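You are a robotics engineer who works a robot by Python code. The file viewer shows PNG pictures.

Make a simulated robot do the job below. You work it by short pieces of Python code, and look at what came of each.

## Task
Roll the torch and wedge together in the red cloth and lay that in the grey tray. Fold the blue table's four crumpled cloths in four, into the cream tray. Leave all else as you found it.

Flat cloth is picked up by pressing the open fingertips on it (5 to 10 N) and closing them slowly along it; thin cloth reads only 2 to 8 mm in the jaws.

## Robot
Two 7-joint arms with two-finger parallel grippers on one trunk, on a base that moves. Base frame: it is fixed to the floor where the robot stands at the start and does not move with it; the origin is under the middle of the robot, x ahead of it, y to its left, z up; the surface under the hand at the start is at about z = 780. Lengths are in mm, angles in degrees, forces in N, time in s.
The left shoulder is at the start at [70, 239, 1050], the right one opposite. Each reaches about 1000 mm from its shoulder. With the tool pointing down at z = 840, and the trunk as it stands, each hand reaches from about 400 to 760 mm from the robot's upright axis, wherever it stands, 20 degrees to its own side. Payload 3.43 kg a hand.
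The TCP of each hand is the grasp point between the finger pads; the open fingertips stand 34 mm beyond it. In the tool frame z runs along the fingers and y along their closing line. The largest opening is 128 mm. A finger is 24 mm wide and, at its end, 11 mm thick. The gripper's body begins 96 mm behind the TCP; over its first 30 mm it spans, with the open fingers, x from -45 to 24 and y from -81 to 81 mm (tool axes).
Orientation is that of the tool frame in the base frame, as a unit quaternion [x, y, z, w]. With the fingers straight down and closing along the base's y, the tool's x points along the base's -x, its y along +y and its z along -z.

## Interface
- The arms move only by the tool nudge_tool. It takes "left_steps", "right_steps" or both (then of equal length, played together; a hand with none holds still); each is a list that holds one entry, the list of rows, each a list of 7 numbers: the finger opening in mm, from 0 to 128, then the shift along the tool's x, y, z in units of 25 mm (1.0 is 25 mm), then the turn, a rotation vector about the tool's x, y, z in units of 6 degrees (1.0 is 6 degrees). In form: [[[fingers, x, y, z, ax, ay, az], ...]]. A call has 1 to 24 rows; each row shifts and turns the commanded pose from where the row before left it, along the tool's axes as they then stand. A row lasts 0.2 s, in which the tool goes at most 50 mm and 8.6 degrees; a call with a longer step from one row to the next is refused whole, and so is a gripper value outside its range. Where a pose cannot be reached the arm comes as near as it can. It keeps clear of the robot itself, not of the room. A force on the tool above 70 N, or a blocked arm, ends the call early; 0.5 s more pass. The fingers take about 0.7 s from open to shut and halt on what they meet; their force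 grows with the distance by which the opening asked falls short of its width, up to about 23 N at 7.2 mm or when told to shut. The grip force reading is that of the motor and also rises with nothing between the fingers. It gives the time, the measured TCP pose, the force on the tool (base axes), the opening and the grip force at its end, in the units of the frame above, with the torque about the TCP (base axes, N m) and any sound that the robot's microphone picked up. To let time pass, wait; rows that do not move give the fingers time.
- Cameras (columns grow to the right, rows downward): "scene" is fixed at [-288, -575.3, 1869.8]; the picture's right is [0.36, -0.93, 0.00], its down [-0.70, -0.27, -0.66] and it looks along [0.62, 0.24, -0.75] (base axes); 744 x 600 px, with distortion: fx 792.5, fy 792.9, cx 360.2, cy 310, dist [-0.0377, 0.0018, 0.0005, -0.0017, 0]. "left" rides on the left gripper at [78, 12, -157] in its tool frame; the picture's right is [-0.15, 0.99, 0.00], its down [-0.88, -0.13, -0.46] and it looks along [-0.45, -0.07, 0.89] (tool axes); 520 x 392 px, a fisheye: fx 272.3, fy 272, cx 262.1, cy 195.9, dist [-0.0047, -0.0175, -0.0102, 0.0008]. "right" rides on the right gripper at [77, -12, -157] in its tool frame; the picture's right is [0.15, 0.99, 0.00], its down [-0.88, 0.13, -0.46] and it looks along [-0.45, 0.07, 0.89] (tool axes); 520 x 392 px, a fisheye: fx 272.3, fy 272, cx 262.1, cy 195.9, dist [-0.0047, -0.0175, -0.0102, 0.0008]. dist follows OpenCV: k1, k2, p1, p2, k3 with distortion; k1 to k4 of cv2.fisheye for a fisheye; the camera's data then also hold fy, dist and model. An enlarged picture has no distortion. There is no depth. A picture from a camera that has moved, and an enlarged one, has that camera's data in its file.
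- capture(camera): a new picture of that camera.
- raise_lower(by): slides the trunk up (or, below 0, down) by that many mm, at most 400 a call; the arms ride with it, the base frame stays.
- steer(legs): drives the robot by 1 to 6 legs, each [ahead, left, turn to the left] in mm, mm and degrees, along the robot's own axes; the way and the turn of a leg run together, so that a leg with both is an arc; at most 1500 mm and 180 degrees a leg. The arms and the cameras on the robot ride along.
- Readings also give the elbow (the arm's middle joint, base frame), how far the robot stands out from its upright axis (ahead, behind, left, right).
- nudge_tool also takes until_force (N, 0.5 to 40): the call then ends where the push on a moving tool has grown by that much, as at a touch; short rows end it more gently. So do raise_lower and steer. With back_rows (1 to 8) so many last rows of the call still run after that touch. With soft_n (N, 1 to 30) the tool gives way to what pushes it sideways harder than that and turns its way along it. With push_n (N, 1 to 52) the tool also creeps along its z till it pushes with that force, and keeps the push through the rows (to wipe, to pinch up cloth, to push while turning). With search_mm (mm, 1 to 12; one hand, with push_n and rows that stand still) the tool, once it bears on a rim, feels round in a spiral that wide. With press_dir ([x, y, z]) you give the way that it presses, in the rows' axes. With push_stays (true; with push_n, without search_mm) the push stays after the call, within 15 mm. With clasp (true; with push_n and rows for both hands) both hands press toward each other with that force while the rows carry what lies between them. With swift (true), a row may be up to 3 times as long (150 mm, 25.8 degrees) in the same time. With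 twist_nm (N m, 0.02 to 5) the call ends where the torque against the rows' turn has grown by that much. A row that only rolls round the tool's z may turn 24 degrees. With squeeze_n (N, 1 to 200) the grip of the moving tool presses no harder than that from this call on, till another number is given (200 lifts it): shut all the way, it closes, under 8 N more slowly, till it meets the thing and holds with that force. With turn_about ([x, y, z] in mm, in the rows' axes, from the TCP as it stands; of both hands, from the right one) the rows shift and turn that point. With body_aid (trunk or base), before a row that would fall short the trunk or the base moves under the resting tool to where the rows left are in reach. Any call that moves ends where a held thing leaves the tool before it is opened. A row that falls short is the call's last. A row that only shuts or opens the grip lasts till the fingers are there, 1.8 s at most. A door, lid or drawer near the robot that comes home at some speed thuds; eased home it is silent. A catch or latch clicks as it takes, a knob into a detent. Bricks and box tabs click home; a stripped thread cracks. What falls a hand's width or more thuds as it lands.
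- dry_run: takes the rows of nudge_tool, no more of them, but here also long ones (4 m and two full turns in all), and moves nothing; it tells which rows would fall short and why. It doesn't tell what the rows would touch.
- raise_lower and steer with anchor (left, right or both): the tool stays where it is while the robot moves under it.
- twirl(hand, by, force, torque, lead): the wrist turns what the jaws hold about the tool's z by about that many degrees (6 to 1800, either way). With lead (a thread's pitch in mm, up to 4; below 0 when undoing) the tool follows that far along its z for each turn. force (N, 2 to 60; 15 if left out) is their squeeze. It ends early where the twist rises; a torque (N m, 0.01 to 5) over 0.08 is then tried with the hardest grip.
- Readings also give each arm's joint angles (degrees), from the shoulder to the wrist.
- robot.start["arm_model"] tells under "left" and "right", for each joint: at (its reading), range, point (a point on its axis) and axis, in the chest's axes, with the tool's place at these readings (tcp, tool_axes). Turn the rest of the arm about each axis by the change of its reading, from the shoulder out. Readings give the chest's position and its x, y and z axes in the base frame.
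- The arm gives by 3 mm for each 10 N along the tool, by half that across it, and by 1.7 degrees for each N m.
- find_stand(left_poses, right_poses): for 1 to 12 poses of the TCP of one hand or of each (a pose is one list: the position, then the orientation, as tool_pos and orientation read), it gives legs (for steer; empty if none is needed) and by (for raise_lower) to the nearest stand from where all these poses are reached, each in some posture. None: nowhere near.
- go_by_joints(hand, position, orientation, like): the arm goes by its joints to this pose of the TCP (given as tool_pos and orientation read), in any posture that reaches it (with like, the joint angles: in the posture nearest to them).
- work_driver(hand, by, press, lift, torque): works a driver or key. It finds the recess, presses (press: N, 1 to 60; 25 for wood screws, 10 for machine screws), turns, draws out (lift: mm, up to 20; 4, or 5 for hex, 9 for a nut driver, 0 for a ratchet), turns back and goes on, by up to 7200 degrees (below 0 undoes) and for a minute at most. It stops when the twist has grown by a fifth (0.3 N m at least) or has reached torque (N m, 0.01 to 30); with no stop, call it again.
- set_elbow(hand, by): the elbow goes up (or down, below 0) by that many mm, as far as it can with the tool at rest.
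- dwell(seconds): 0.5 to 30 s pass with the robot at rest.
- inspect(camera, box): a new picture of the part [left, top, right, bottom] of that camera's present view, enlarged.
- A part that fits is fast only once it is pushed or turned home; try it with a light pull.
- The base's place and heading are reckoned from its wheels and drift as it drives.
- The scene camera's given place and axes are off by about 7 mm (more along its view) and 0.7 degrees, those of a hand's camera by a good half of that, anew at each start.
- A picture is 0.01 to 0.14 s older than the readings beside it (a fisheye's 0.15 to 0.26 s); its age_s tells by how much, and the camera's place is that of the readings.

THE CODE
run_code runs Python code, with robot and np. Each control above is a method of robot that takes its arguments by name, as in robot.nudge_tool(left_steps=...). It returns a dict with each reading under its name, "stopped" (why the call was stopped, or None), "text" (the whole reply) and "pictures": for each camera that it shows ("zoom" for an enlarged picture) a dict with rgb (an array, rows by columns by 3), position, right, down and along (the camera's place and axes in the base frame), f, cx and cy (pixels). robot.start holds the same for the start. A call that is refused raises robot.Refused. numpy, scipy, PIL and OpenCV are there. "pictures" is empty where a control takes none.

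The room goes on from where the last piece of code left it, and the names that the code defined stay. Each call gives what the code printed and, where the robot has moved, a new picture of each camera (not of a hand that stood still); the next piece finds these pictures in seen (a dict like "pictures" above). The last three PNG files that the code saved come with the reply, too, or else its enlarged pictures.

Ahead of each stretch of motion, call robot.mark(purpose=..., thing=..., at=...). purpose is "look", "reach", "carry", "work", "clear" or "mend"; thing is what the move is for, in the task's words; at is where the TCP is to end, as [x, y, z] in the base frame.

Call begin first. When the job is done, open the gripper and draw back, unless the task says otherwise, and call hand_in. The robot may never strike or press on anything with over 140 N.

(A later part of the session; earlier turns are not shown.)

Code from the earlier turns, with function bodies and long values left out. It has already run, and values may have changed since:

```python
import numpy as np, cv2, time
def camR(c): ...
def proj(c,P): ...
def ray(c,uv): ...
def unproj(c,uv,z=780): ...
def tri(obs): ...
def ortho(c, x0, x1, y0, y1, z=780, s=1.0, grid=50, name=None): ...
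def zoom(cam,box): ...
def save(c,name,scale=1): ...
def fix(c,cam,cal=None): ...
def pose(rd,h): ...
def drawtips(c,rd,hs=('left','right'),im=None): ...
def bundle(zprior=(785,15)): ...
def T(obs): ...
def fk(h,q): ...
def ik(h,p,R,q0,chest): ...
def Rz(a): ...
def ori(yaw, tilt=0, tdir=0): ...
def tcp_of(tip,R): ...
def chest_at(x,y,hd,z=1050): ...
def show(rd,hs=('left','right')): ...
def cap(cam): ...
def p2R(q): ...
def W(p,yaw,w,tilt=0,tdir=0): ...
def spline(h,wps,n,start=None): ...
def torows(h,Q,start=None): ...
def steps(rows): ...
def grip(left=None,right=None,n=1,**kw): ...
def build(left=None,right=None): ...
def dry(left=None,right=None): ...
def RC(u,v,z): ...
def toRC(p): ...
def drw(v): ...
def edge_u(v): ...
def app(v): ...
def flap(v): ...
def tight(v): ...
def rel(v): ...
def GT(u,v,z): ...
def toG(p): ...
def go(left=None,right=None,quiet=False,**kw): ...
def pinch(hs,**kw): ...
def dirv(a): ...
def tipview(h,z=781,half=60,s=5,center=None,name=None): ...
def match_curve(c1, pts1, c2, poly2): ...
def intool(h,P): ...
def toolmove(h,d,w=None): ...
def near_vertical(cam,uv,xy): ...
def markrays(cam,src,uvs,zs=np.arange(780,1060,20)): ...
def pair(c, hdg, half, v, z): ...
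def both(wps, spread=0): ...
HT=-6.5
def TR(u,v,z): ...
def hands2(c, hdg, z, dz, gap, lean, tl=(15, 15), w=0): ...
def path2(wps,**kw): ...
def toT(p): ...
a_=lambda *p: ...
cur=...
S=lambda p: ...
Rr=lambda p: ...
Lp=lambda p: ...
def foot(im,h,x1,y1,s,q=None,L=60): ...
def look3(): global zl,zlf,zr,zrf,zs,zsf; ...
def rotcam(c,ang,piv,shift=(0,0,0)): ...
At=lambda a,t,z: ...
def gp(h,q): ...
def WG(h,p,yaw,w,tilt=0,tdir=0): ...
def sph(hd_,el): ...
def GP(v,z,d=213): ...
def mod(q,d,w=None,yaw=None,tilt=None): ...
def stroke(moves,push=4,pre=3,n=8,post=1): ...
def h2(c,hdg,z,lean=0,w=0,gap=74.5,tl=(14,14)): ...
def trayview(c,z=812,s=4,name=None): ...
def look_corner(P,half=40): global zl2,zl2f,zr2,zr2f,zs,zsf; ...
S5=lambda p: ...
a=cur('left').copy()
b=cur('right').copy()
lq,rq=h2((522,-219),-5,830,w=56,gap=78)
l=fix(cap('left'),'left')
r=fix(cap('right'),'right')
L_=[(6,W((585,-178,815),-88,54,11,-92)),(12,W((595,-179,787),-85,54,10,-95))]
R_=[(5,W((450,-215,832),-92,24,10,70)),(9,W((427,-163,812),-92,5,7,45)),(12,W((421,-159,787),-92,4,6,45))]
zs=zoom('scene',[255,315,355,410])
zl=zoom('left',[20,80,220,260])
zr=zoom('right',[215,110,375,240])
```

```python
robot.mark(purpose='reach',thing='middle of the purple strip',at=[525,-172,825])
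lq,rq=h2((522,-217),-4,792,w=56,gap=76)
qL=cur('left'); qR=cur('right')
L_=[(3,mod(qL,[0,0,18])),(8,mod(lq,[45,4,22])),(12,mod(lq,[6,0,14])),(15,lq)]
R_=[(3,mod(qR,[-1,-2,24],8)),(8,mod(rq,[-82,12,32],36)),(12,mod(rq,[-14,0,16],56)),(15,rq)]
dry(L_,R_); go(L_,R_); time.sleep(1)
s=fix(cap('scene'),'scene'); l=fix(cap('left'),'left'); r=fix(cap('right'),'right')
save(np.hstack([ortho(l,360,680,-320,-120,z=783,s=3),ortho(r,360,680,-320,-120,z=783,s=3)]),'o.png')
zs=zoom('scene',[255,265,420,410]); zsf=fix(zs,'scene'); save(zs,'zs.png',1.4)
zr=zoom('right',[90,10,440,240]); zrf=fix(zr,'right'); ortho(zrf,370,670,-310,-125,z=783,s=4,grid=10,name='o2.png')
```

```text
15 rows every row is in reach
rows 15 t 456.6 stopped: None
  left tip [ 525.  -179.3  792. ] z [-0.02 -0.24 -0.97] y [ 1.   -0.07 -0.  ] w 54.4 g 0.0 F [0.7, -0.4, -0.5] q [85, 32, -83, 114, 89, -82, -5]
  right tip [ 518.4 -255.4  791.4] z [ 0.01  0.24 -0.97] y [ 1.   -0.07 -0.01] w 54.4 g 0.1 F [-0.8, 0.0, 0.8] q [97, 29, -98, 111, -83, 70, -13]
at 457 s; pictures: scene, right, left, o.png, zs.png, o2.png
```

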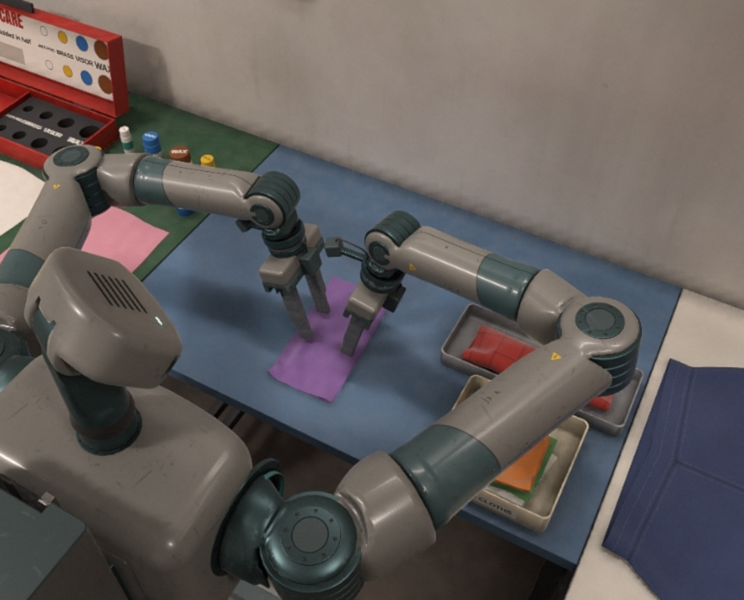

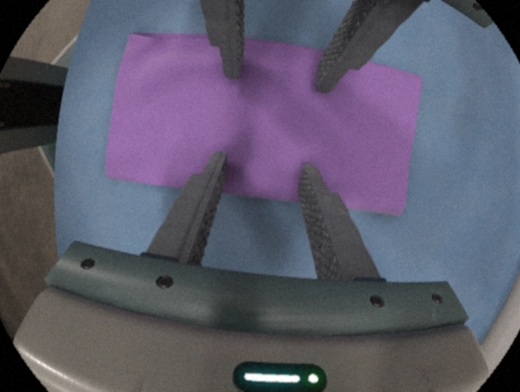

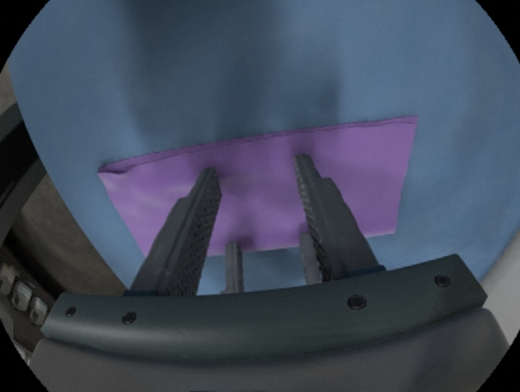

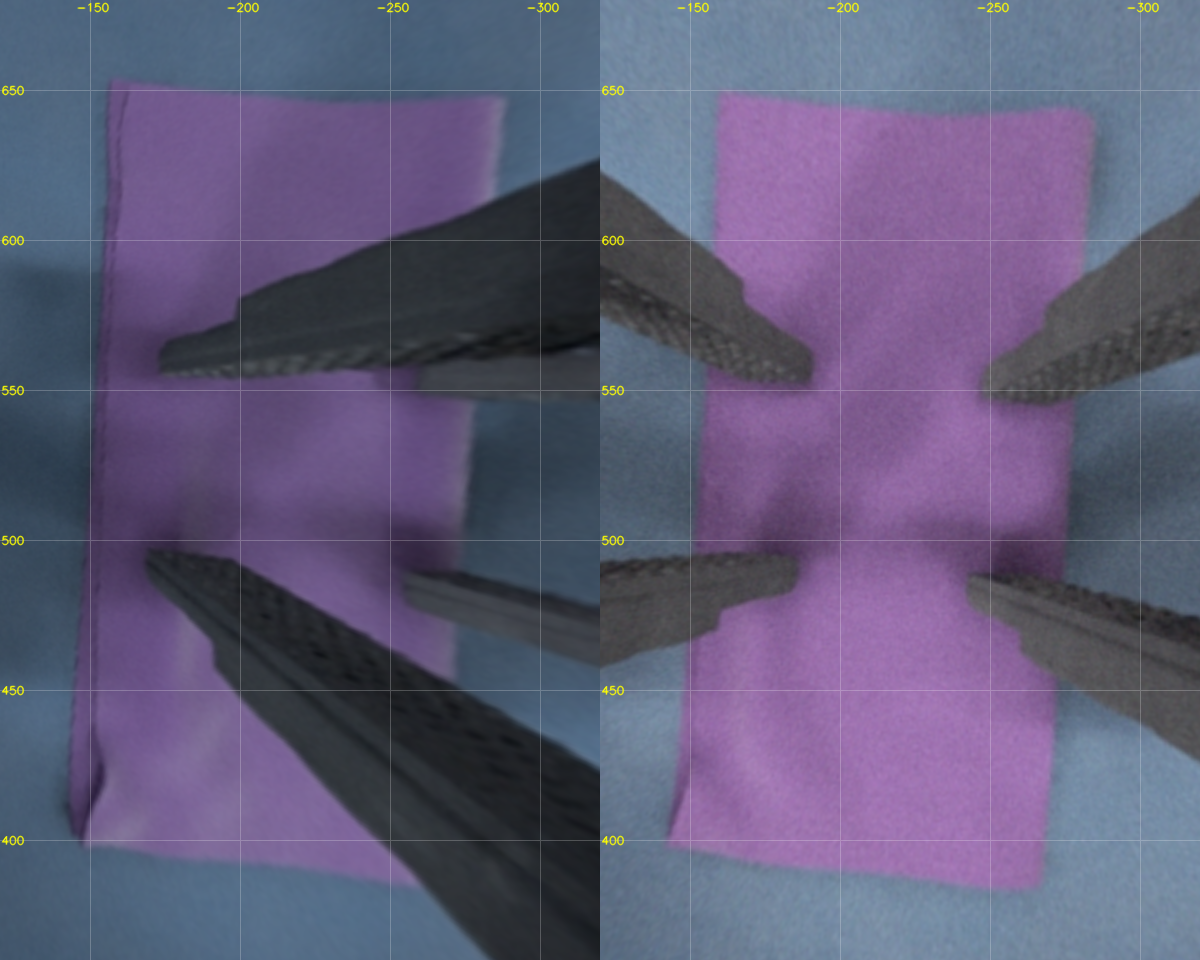

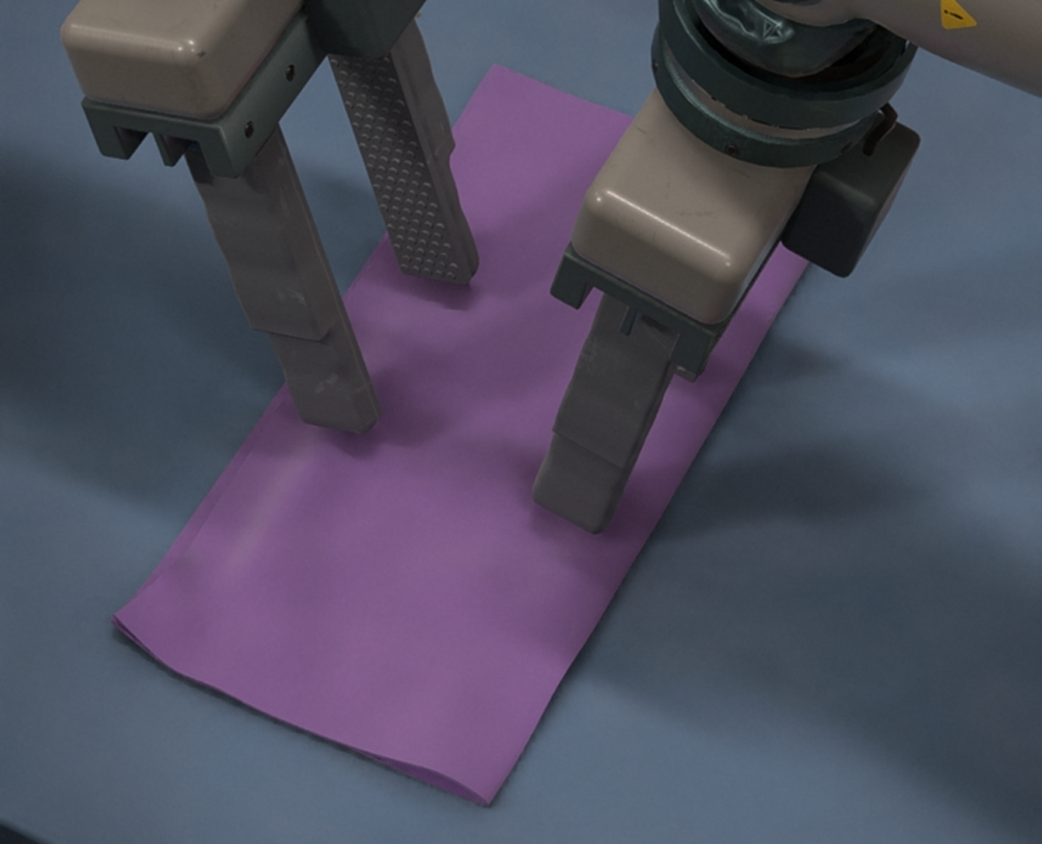

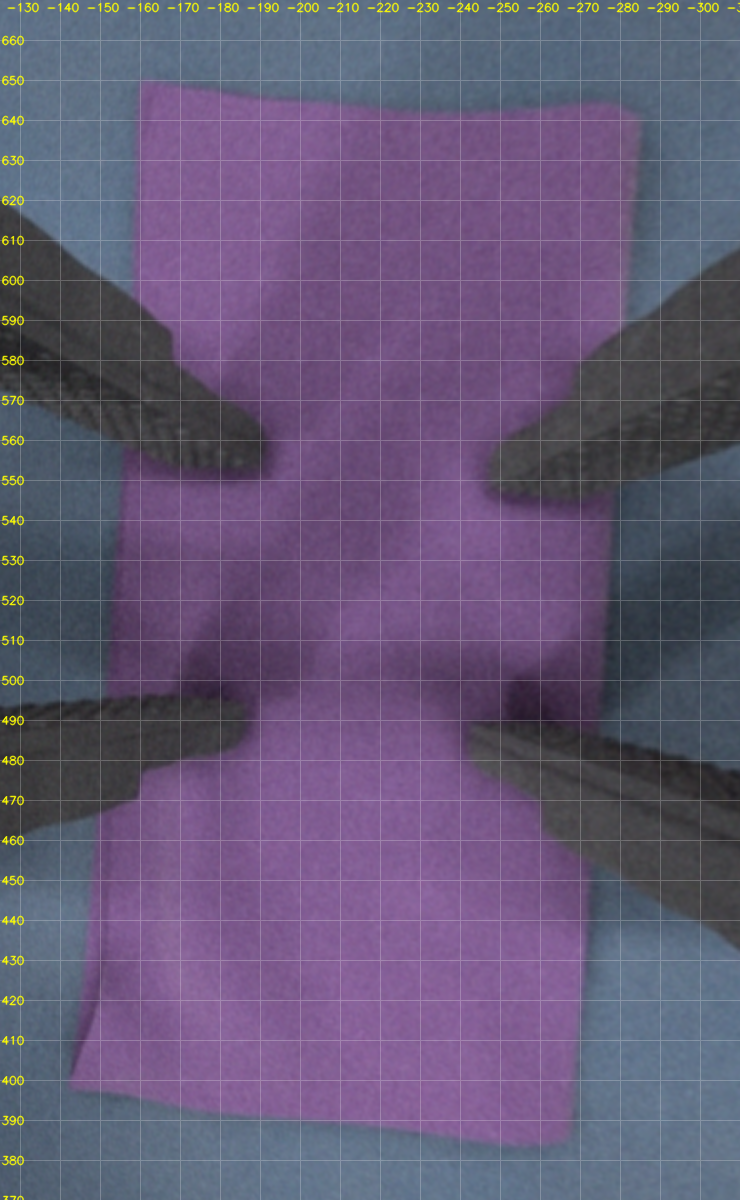

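```python
robot.mark(purpose='work',thing='purple cloth (pinch its middle)',at=[521,-172,819])
lq,rq=h2((517.8,-216),-4.5,788,w=56,gap=77)
go([(2,lq)],[(2,rq)],quiet=True)
pinch(['left','right'],push=9,step=4.5,pre=3)
zs=zoom('scene',[255,275,405,405]); save(zs,'zs.png',1.4)
zl=zoom('left',[150,90,370,280]); save(zl,'zl.png',1.8)
zr=zoom('right',[120,20,420,230]); save(zr,'zr.png',1.8)
```

```text
t 461.9 stopped: None
  left tip [ 520.5 -179.8  785.2] z [-0.02 -0.24 -0.97] y [ 1.   -0.08 -0.  ] w 3.6 g 22.9 F [-1.6, 0.4, 9.9] q [85, 32, -84, 114, 88, -81, -6]
  right tip [ 515.6 -252.7  784.6] z [ 0.03  0.25 -0.97] y [ 1.   -0.08  0.01] w 4.0 g 22.6 F [-0.4, -0.2, 9.5] q [96, 30, -99, 112, -85, 68, -11]
at 462 s; pictures: scene, right, left, zs.png, zl.png, zr.png
```

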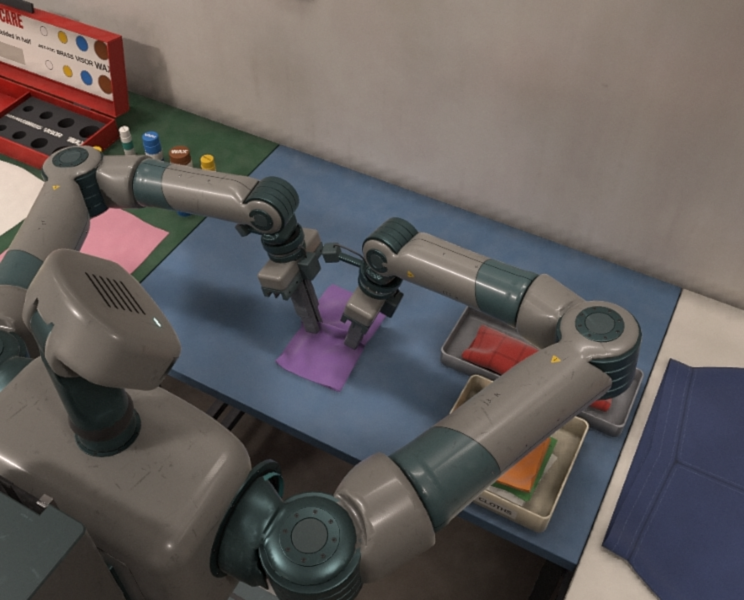

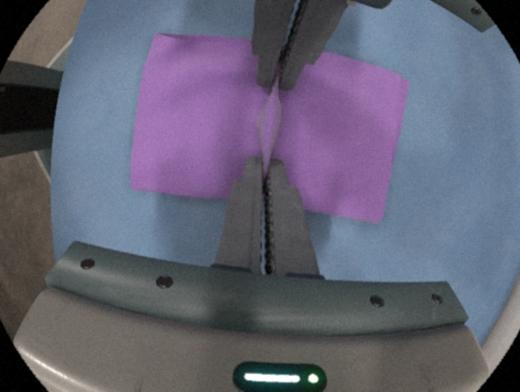

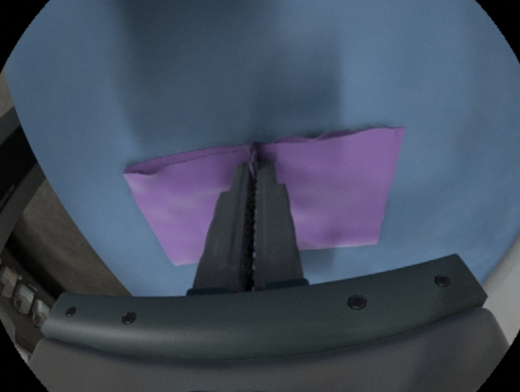

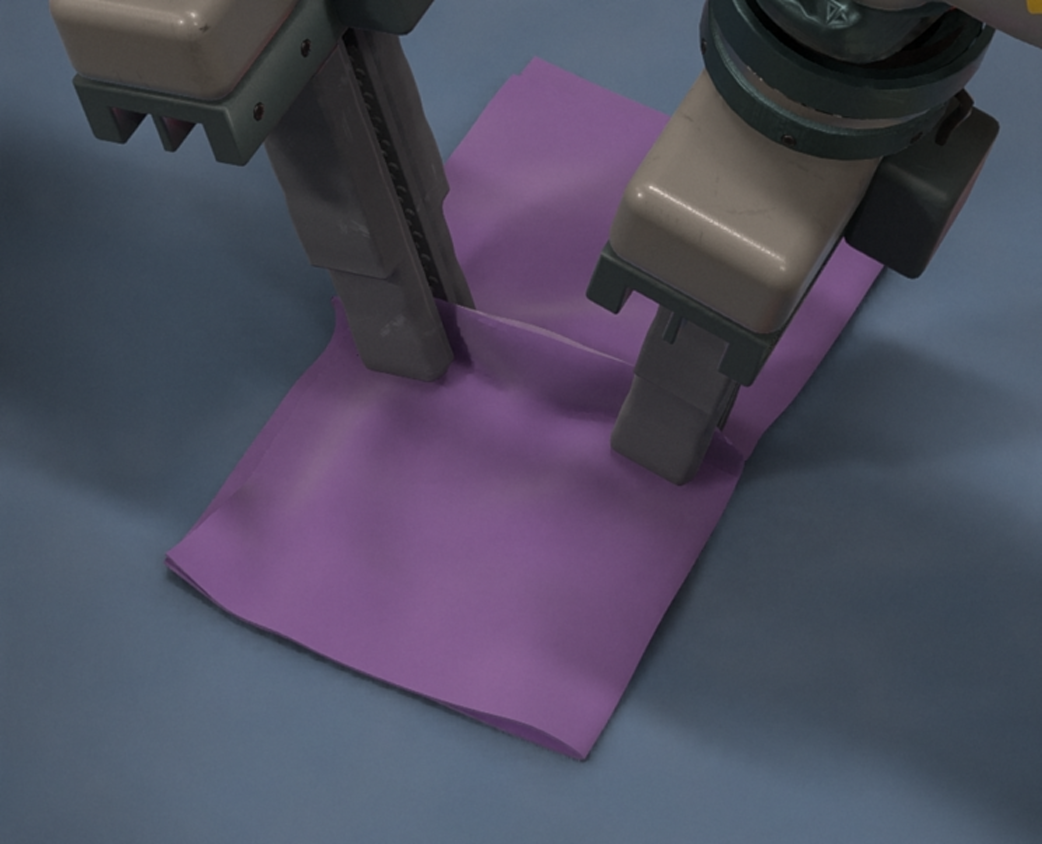

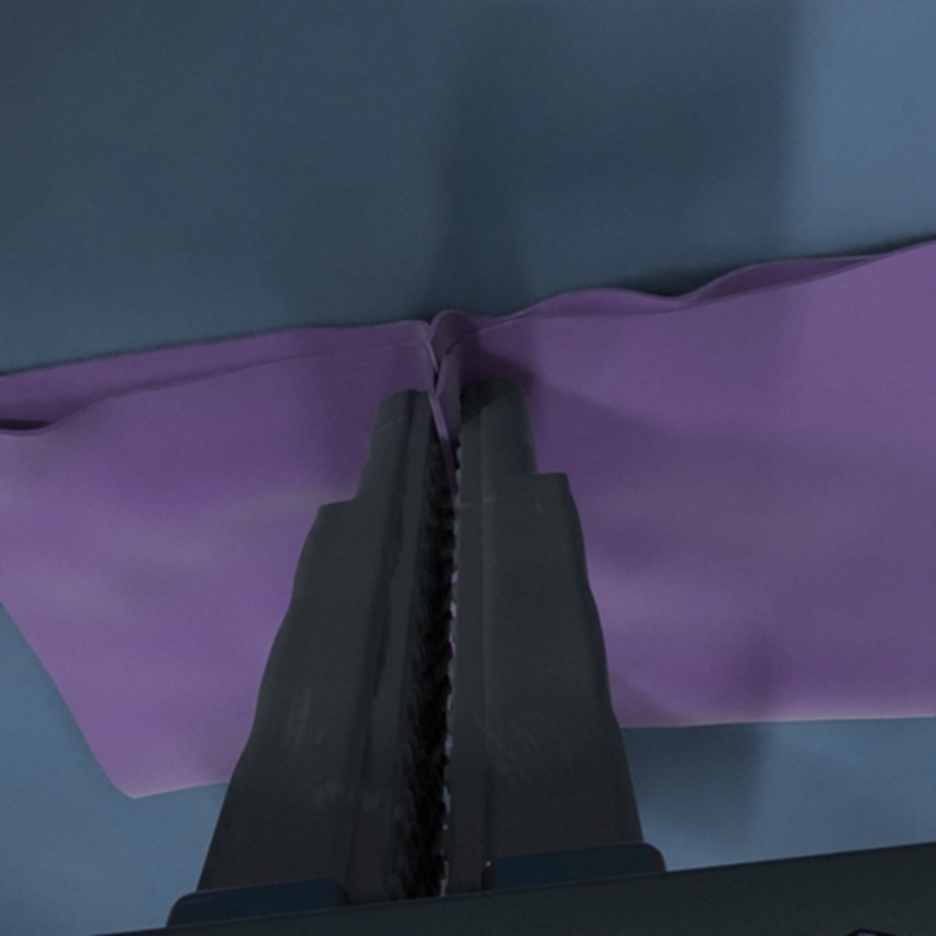

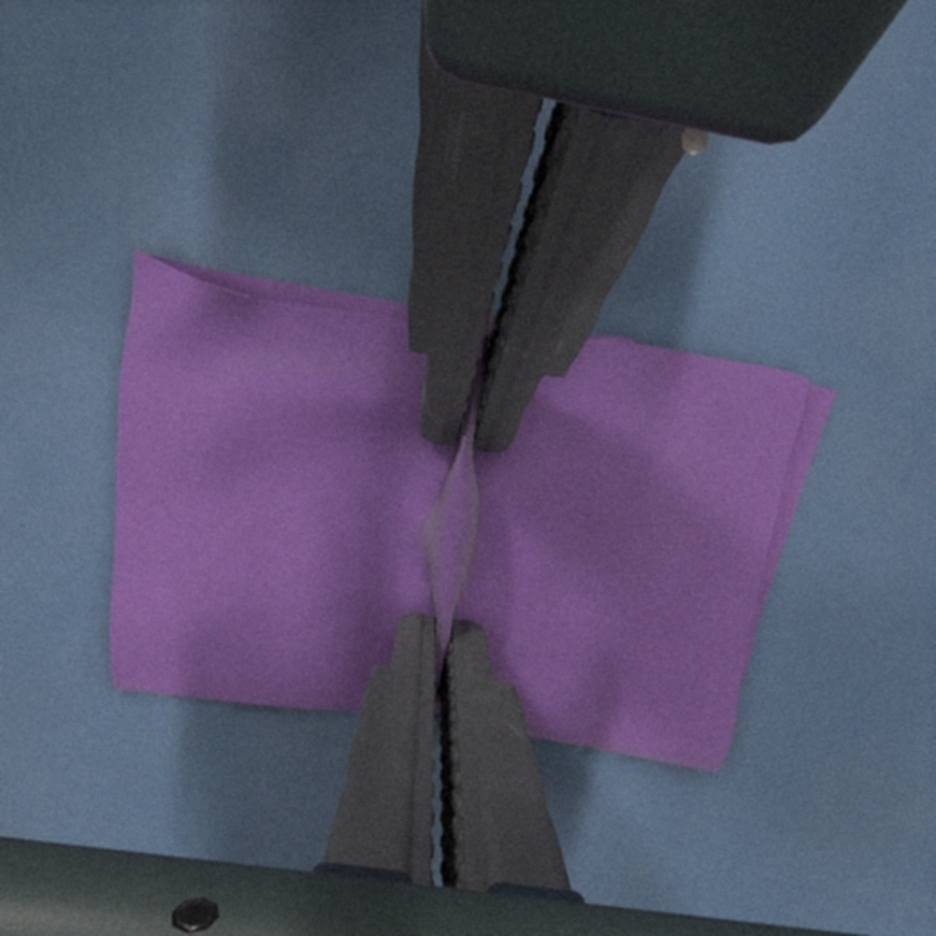

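```python
KW=dict(dz=0,gap=72.5,tl=(14,14))
L_,R_=path2([(7,np.array((518,-217)),-4.5,895,0),(12,np.array((545,-295)),-5,945,-3),(17,TR(130,95,0),-6,952,-8),(22,TR(130,2,0),HT,947,-12)],**KW)
dry(L_,R_)
robot.mark(purpose='carry',thing='purple cloth',at=[512,-526,980])
go(L_,R_); time.sleep(2.5)
s=fix(cap('scene'),'scene'); u=proj(s,TR(124,0,890)); zs=zoom('scene',[u[0]-100,u[1]-70,u[0]+80,u[1]+140]); zsf=fix(zs,'scene'); save(zs,'zs.png',1.5)
zr=zoom('right',[70,40,330,210]); zrf=fix(zr,'right'); save(zr,'zr.png',2)
zl=zoom('left',[70,60,330,240]); zlf=fix(zl,'left'); save(zl,'zl.png',2)
```

```text
22 rows every row is in reach
rows 22 t 467.5 stopped: None
  left tip [ 521.3 -535.1  943.9] z [ 0.17 -0.26 -0.95] y [ 0.97 -0.11  0.21] w 3.6 g 23.2 F [1.4, -0.8, -0.8] q [103, -16, -82, 68, 89, -83, -6]
  right tip [ 512.8 -605.3  948.2] z [ 0.22  0.21 -0.95] y [ 0.97 -0.11  0.2 ] w 4.0 g 22.9 F [-0.6, 0.1, -0.2] q [108, 68, -89, 106, -75, 88, -52]
  !! left off by [-0.1 -0.4 -3.1]
at 468 s; pictures: scene, right, left, zs.png, zr.png, zl.png
```

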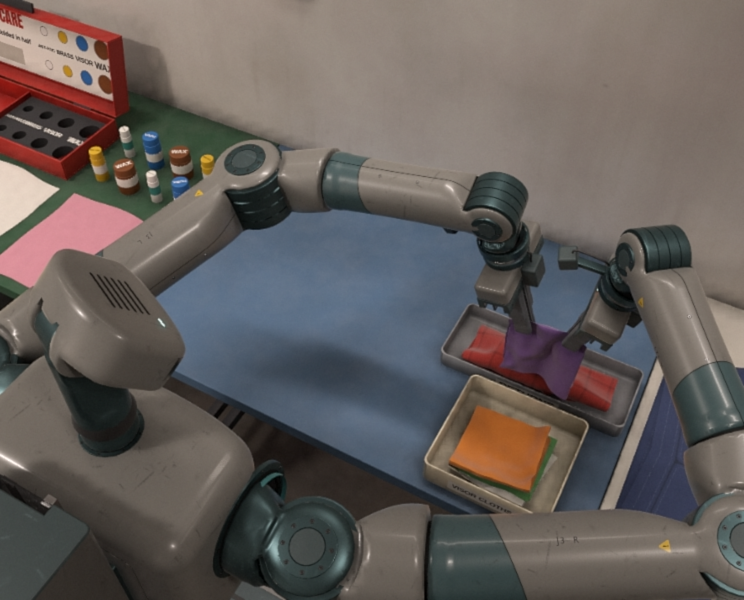

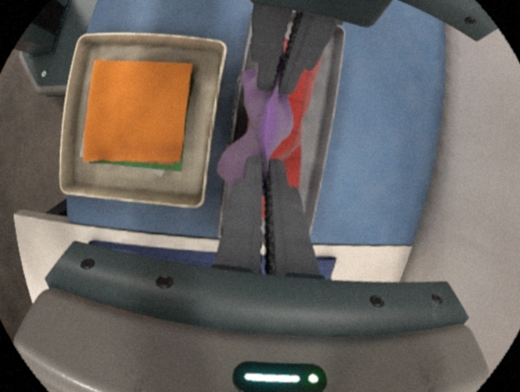

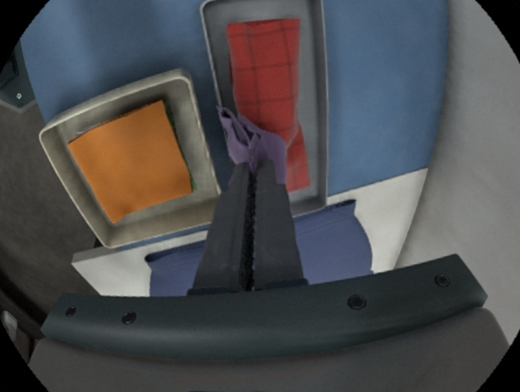

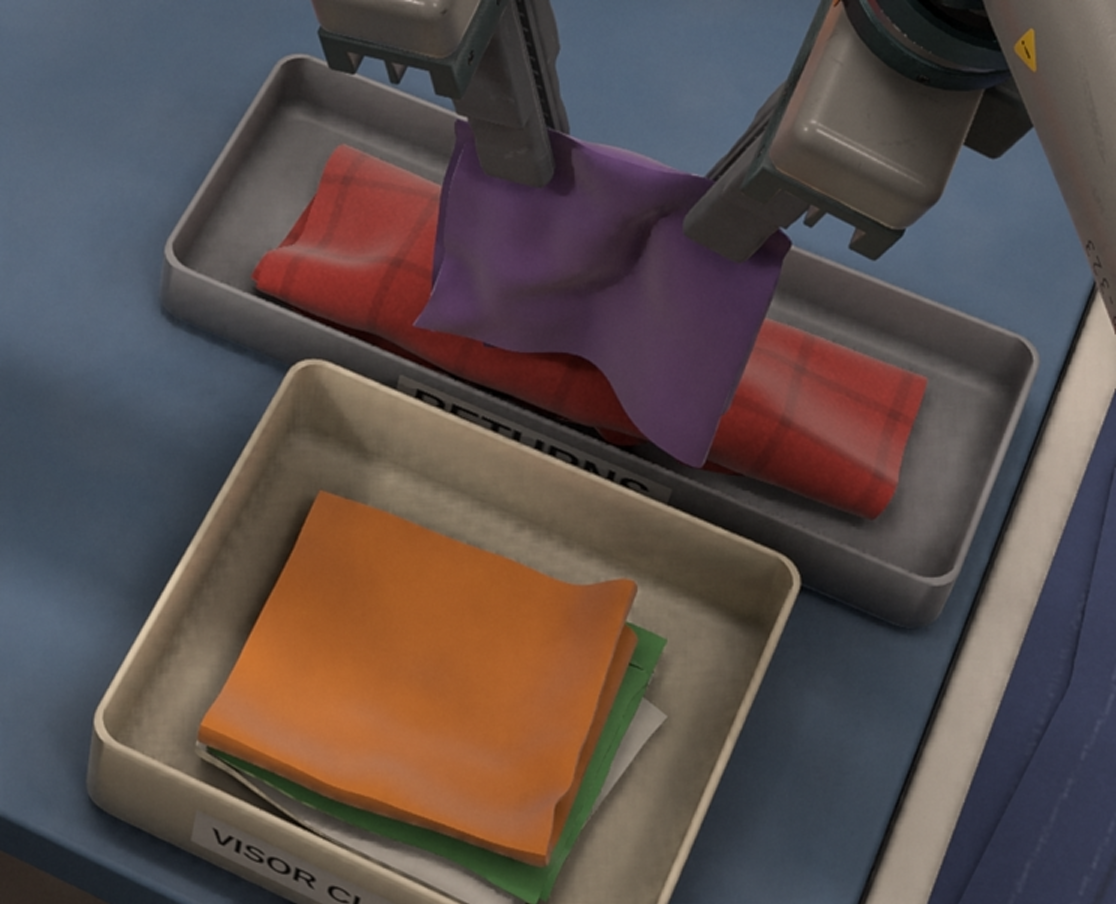

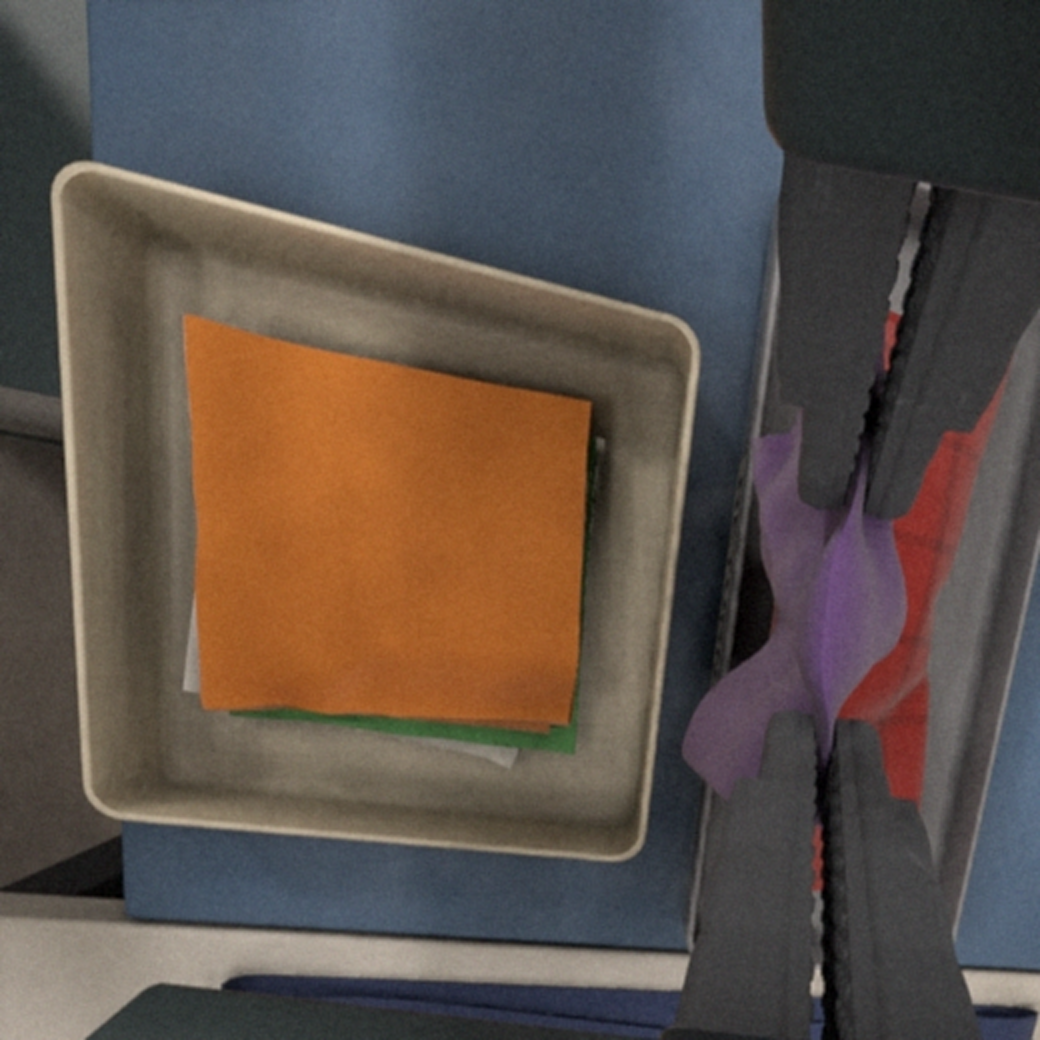

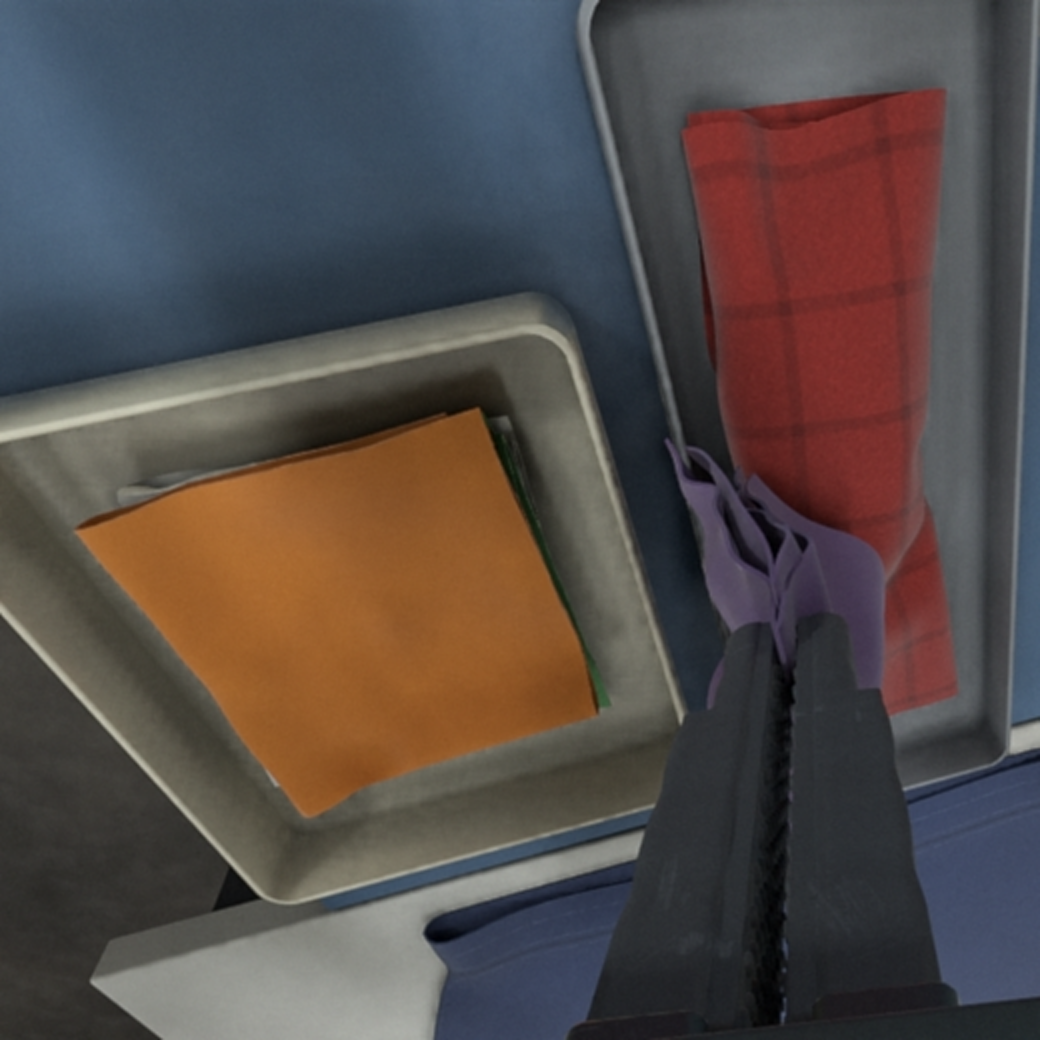

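```python
for nm,a_s,a_r,a_l in [('far left',(320,492),(591,402),(481,409)),('far right',(632,581),(570,722),(598,711)),('near left',(202,725),(185,316),(77,527)),('near right',(546,858),(203,708),(310,817))]:
    p_,e_=T([(zsf,S5(a_s)),(zrf,Rr(a_r)),(zlf,Rr(a_l))]); print(nm,toT(p_),e_)
print('hem left',toT(T([(zsf,S5((415,324))),(zlf,Rr((667,440)))])[0]))
print(toT(match_curve(zsf,[S5(p) for p in [(500,347),(570,355),(620,400),(660,447),(702,467)]],zrf,[Rr(p) for p in [(755,440),(758,490),(770,570),(775,620),(745,660),(700,700),(682,750),(700,780),(722,798)]])[:,:3]))
```

```text
far left [[ 60.7  70.6 800.6]] [1.1, 1.2, 2.1]
far right [[ 62.6 -47.3 822.6]] [0.8, 1.3, 1.5]
near left [[-63.   67.4 817.8]] [0.5, 1.2, 1.3]
near right [[-58.7 -57.5 825.4]] [0.7, 1.8, 2.4]
hem left [[118.2  61.5 844.2]]
[[125.   30.6 840.8]
 [131.1   5.7 844.5]
 [120.  -17.7 844.7]
 [106.2 -37.7 845.6]
 [105.7 -54.1 844.5]]
at 468 s; pictures: none, as the robot has not moved
```

```python
L_,R_=path2([(4,TR(130,3,0),HT,923,-12),(7,TR(110,3,0),HT,912,-13),(10,TR(72,3,0),HT,902,-16),(14,TR(26,3,0),HT,878,-20),(18,TR(-9,3,0),HT,853,-22),(22,TR(-38,3,0),HT,836,-23)],**KW)
dry(L_,R_)
robot.mark(purpose='carry',thing='purple cloth',at=[342,-506,866])
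go(L_,R_); time.sleep(1.5)
l=cap('left'); r=cap('right')
save(np.hstack([trayview(fix(l,'left'),z=820,s=3),trayview(fix(r,'right'),z=820,s=3)]),'o.png')
zl=zoom('left',[195,75,365,245]); save(zl,'zl.png',2)
zr=zoom('right',[200,40,380,230]); save(zr,'zr.png',1.8)
```

```text
22 rows every row is in reach
rows 22 t 472.7 stopped: None
  left tip [ 354.  -514.3  836.3] z [ 0.35 -0.28 -0.89] y [ 0.91 -0.11  0.39] w 3.6 g 23.0 F [1.9, -1.2, -1.2] q [101, -20, -93, 102, 72, -82, 33]
  right tip [ 346.5 -586.3  835.3] z [ 0.4   0.19 -0.89] y [ 0.91 -0.11  0.39] w 4.0 g 23.1 F [0.9, -0.3, 0.0] q [96, 96, -90, 144, -93, 69, -45]
at 473 s; pictures: scene, right, left, o.png, zl.png, zr.png
```

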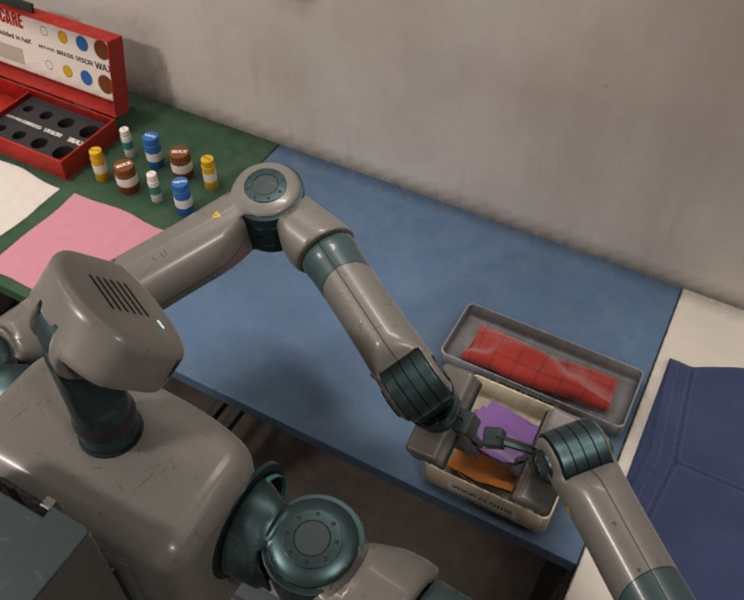

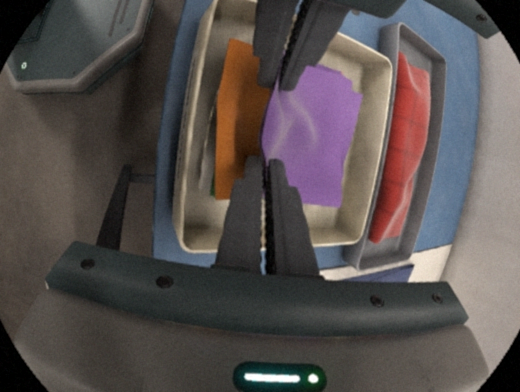

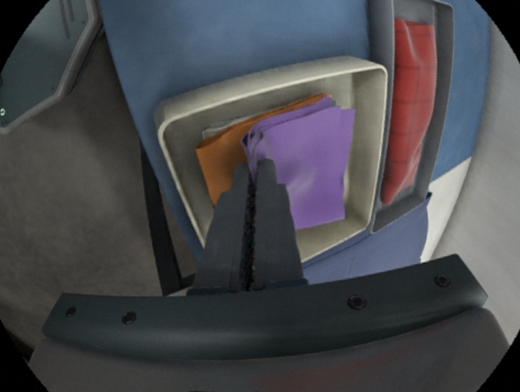

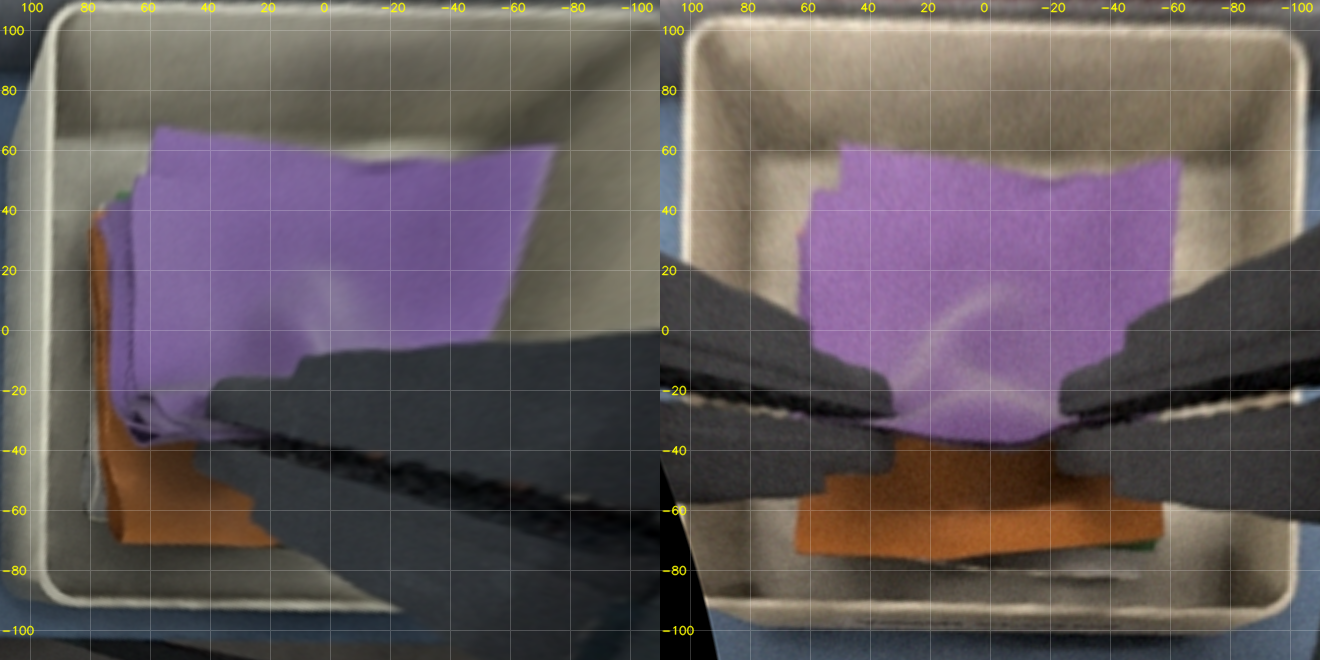

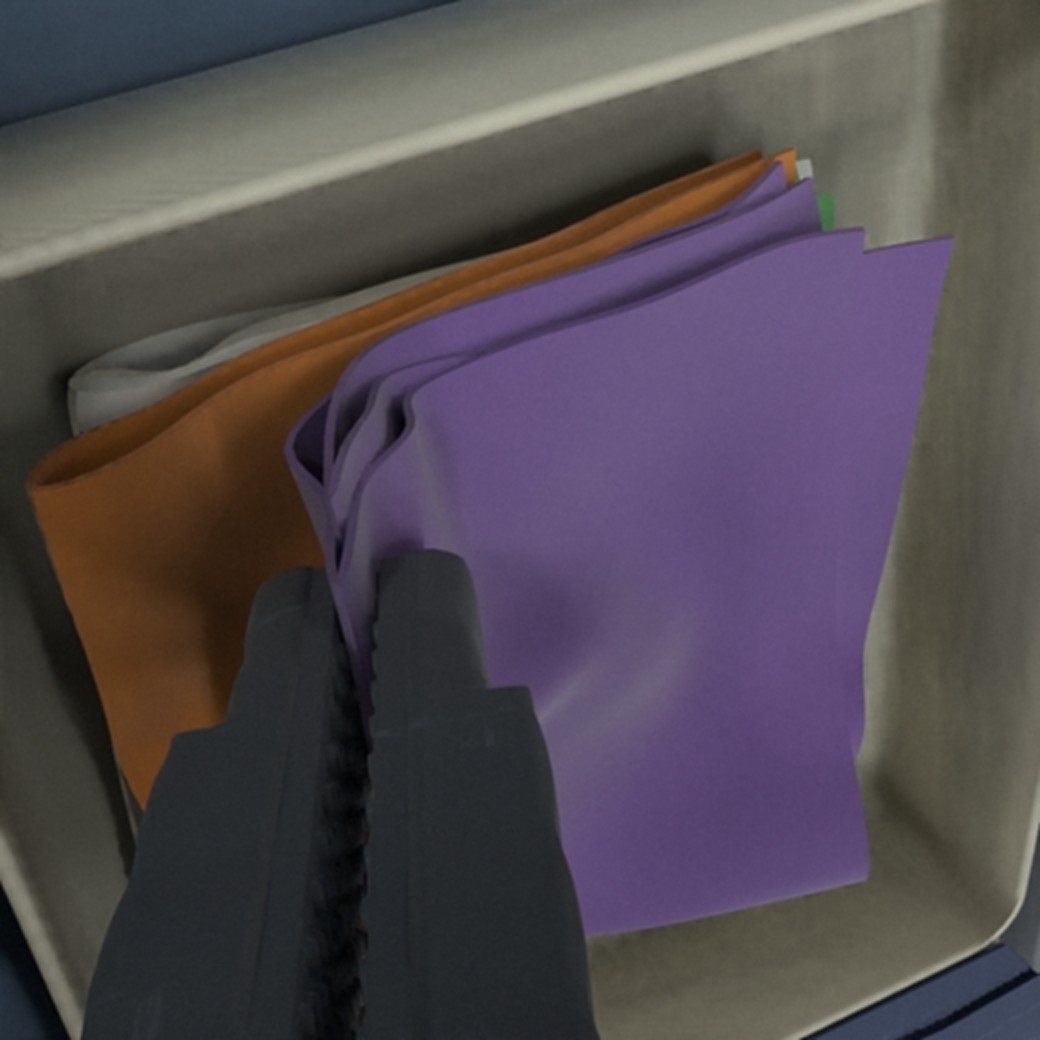

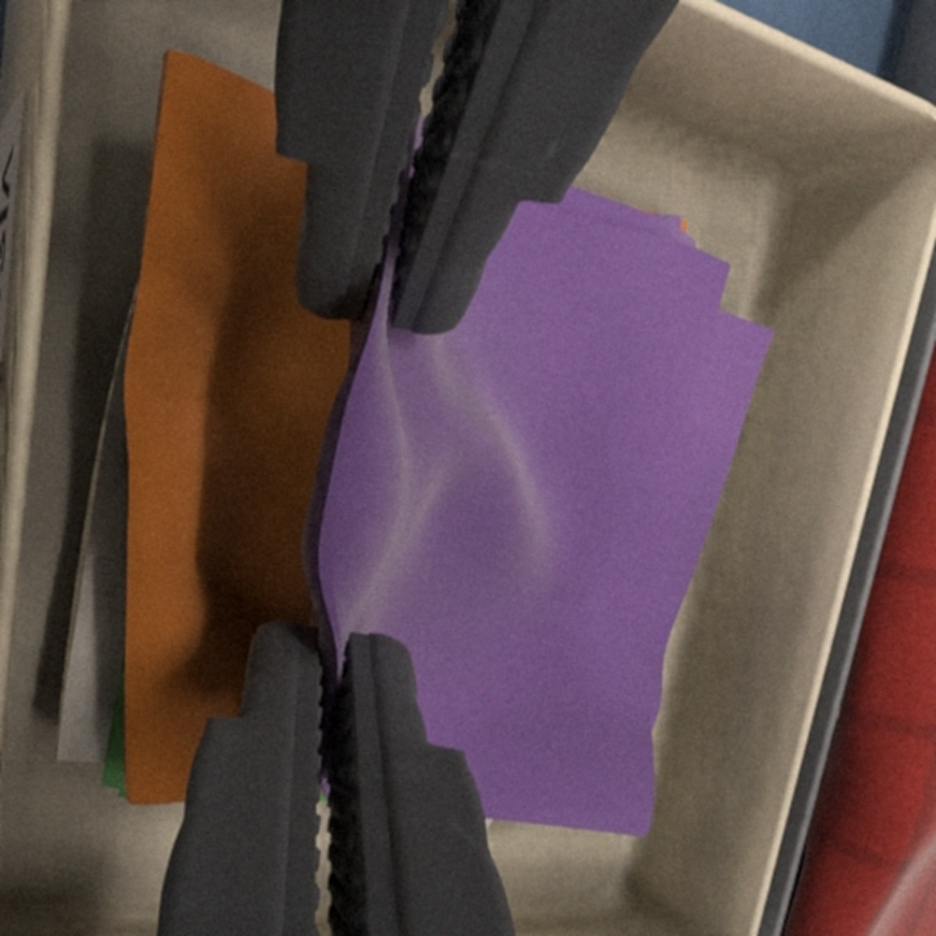

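```python
L_,R_=path2([(3,TR(-39,3,0),HT,836,-21,dict(w=20)),(7,TR(-55,3,0),HT,837,-11,dict(w=22)),(11,TR(-50,3,0),HT,900,-6,dict(w=24,gap=92))],**KW)
robot.mark(purpose='clear',thing='purple cloth',at=[342,-496,933])
dry(L_,R_); go(L_,R_); time.sleep(1.5)
l=cap('left'); r=cap('right')
save(np.hstack([trayview(fix(l,'left'),z=820,s=3),trayview(fix(r,'right'),z=820,s=3)]),'o.png')
zl=zoom('left',[205,65,375,235]); zlf=fix(zl,'left'); save(zl,'zl.png',2)
zs=zoom('scene',[425,375,595,535]); zsf=fix(zs,'scene'); save(zs,'zs.png',1.5)
zr=zoom('right',[220,40,400,220]); zrf=fix(zr,'right')
```

```text
11 rows every row is in reach
rows 11 t 475.5 stopped: None
  left tip [ 343.5 -503.3  901. ] z [ 0.07 -0.25 -0.97] y [ 0.99 -0.12  0.1 ] w 22.8 g 0.1 F [0.8, -1.0, -1.5] q [100, -16, -81, 95, 89, -85, 22]
  right tip [ 333.3 -594.8  900.4] z [ 0.13  0.23 -0.96] y [ 0.99 -0.11  0.11] w 22.8 g 0.0 F [-0.1, 0.1, -0.2] q [101, 87, -81, 131, -70, 91, -44]
at 475 s; pictures: scene, right, left, o.png, zl.png, zs.png
```

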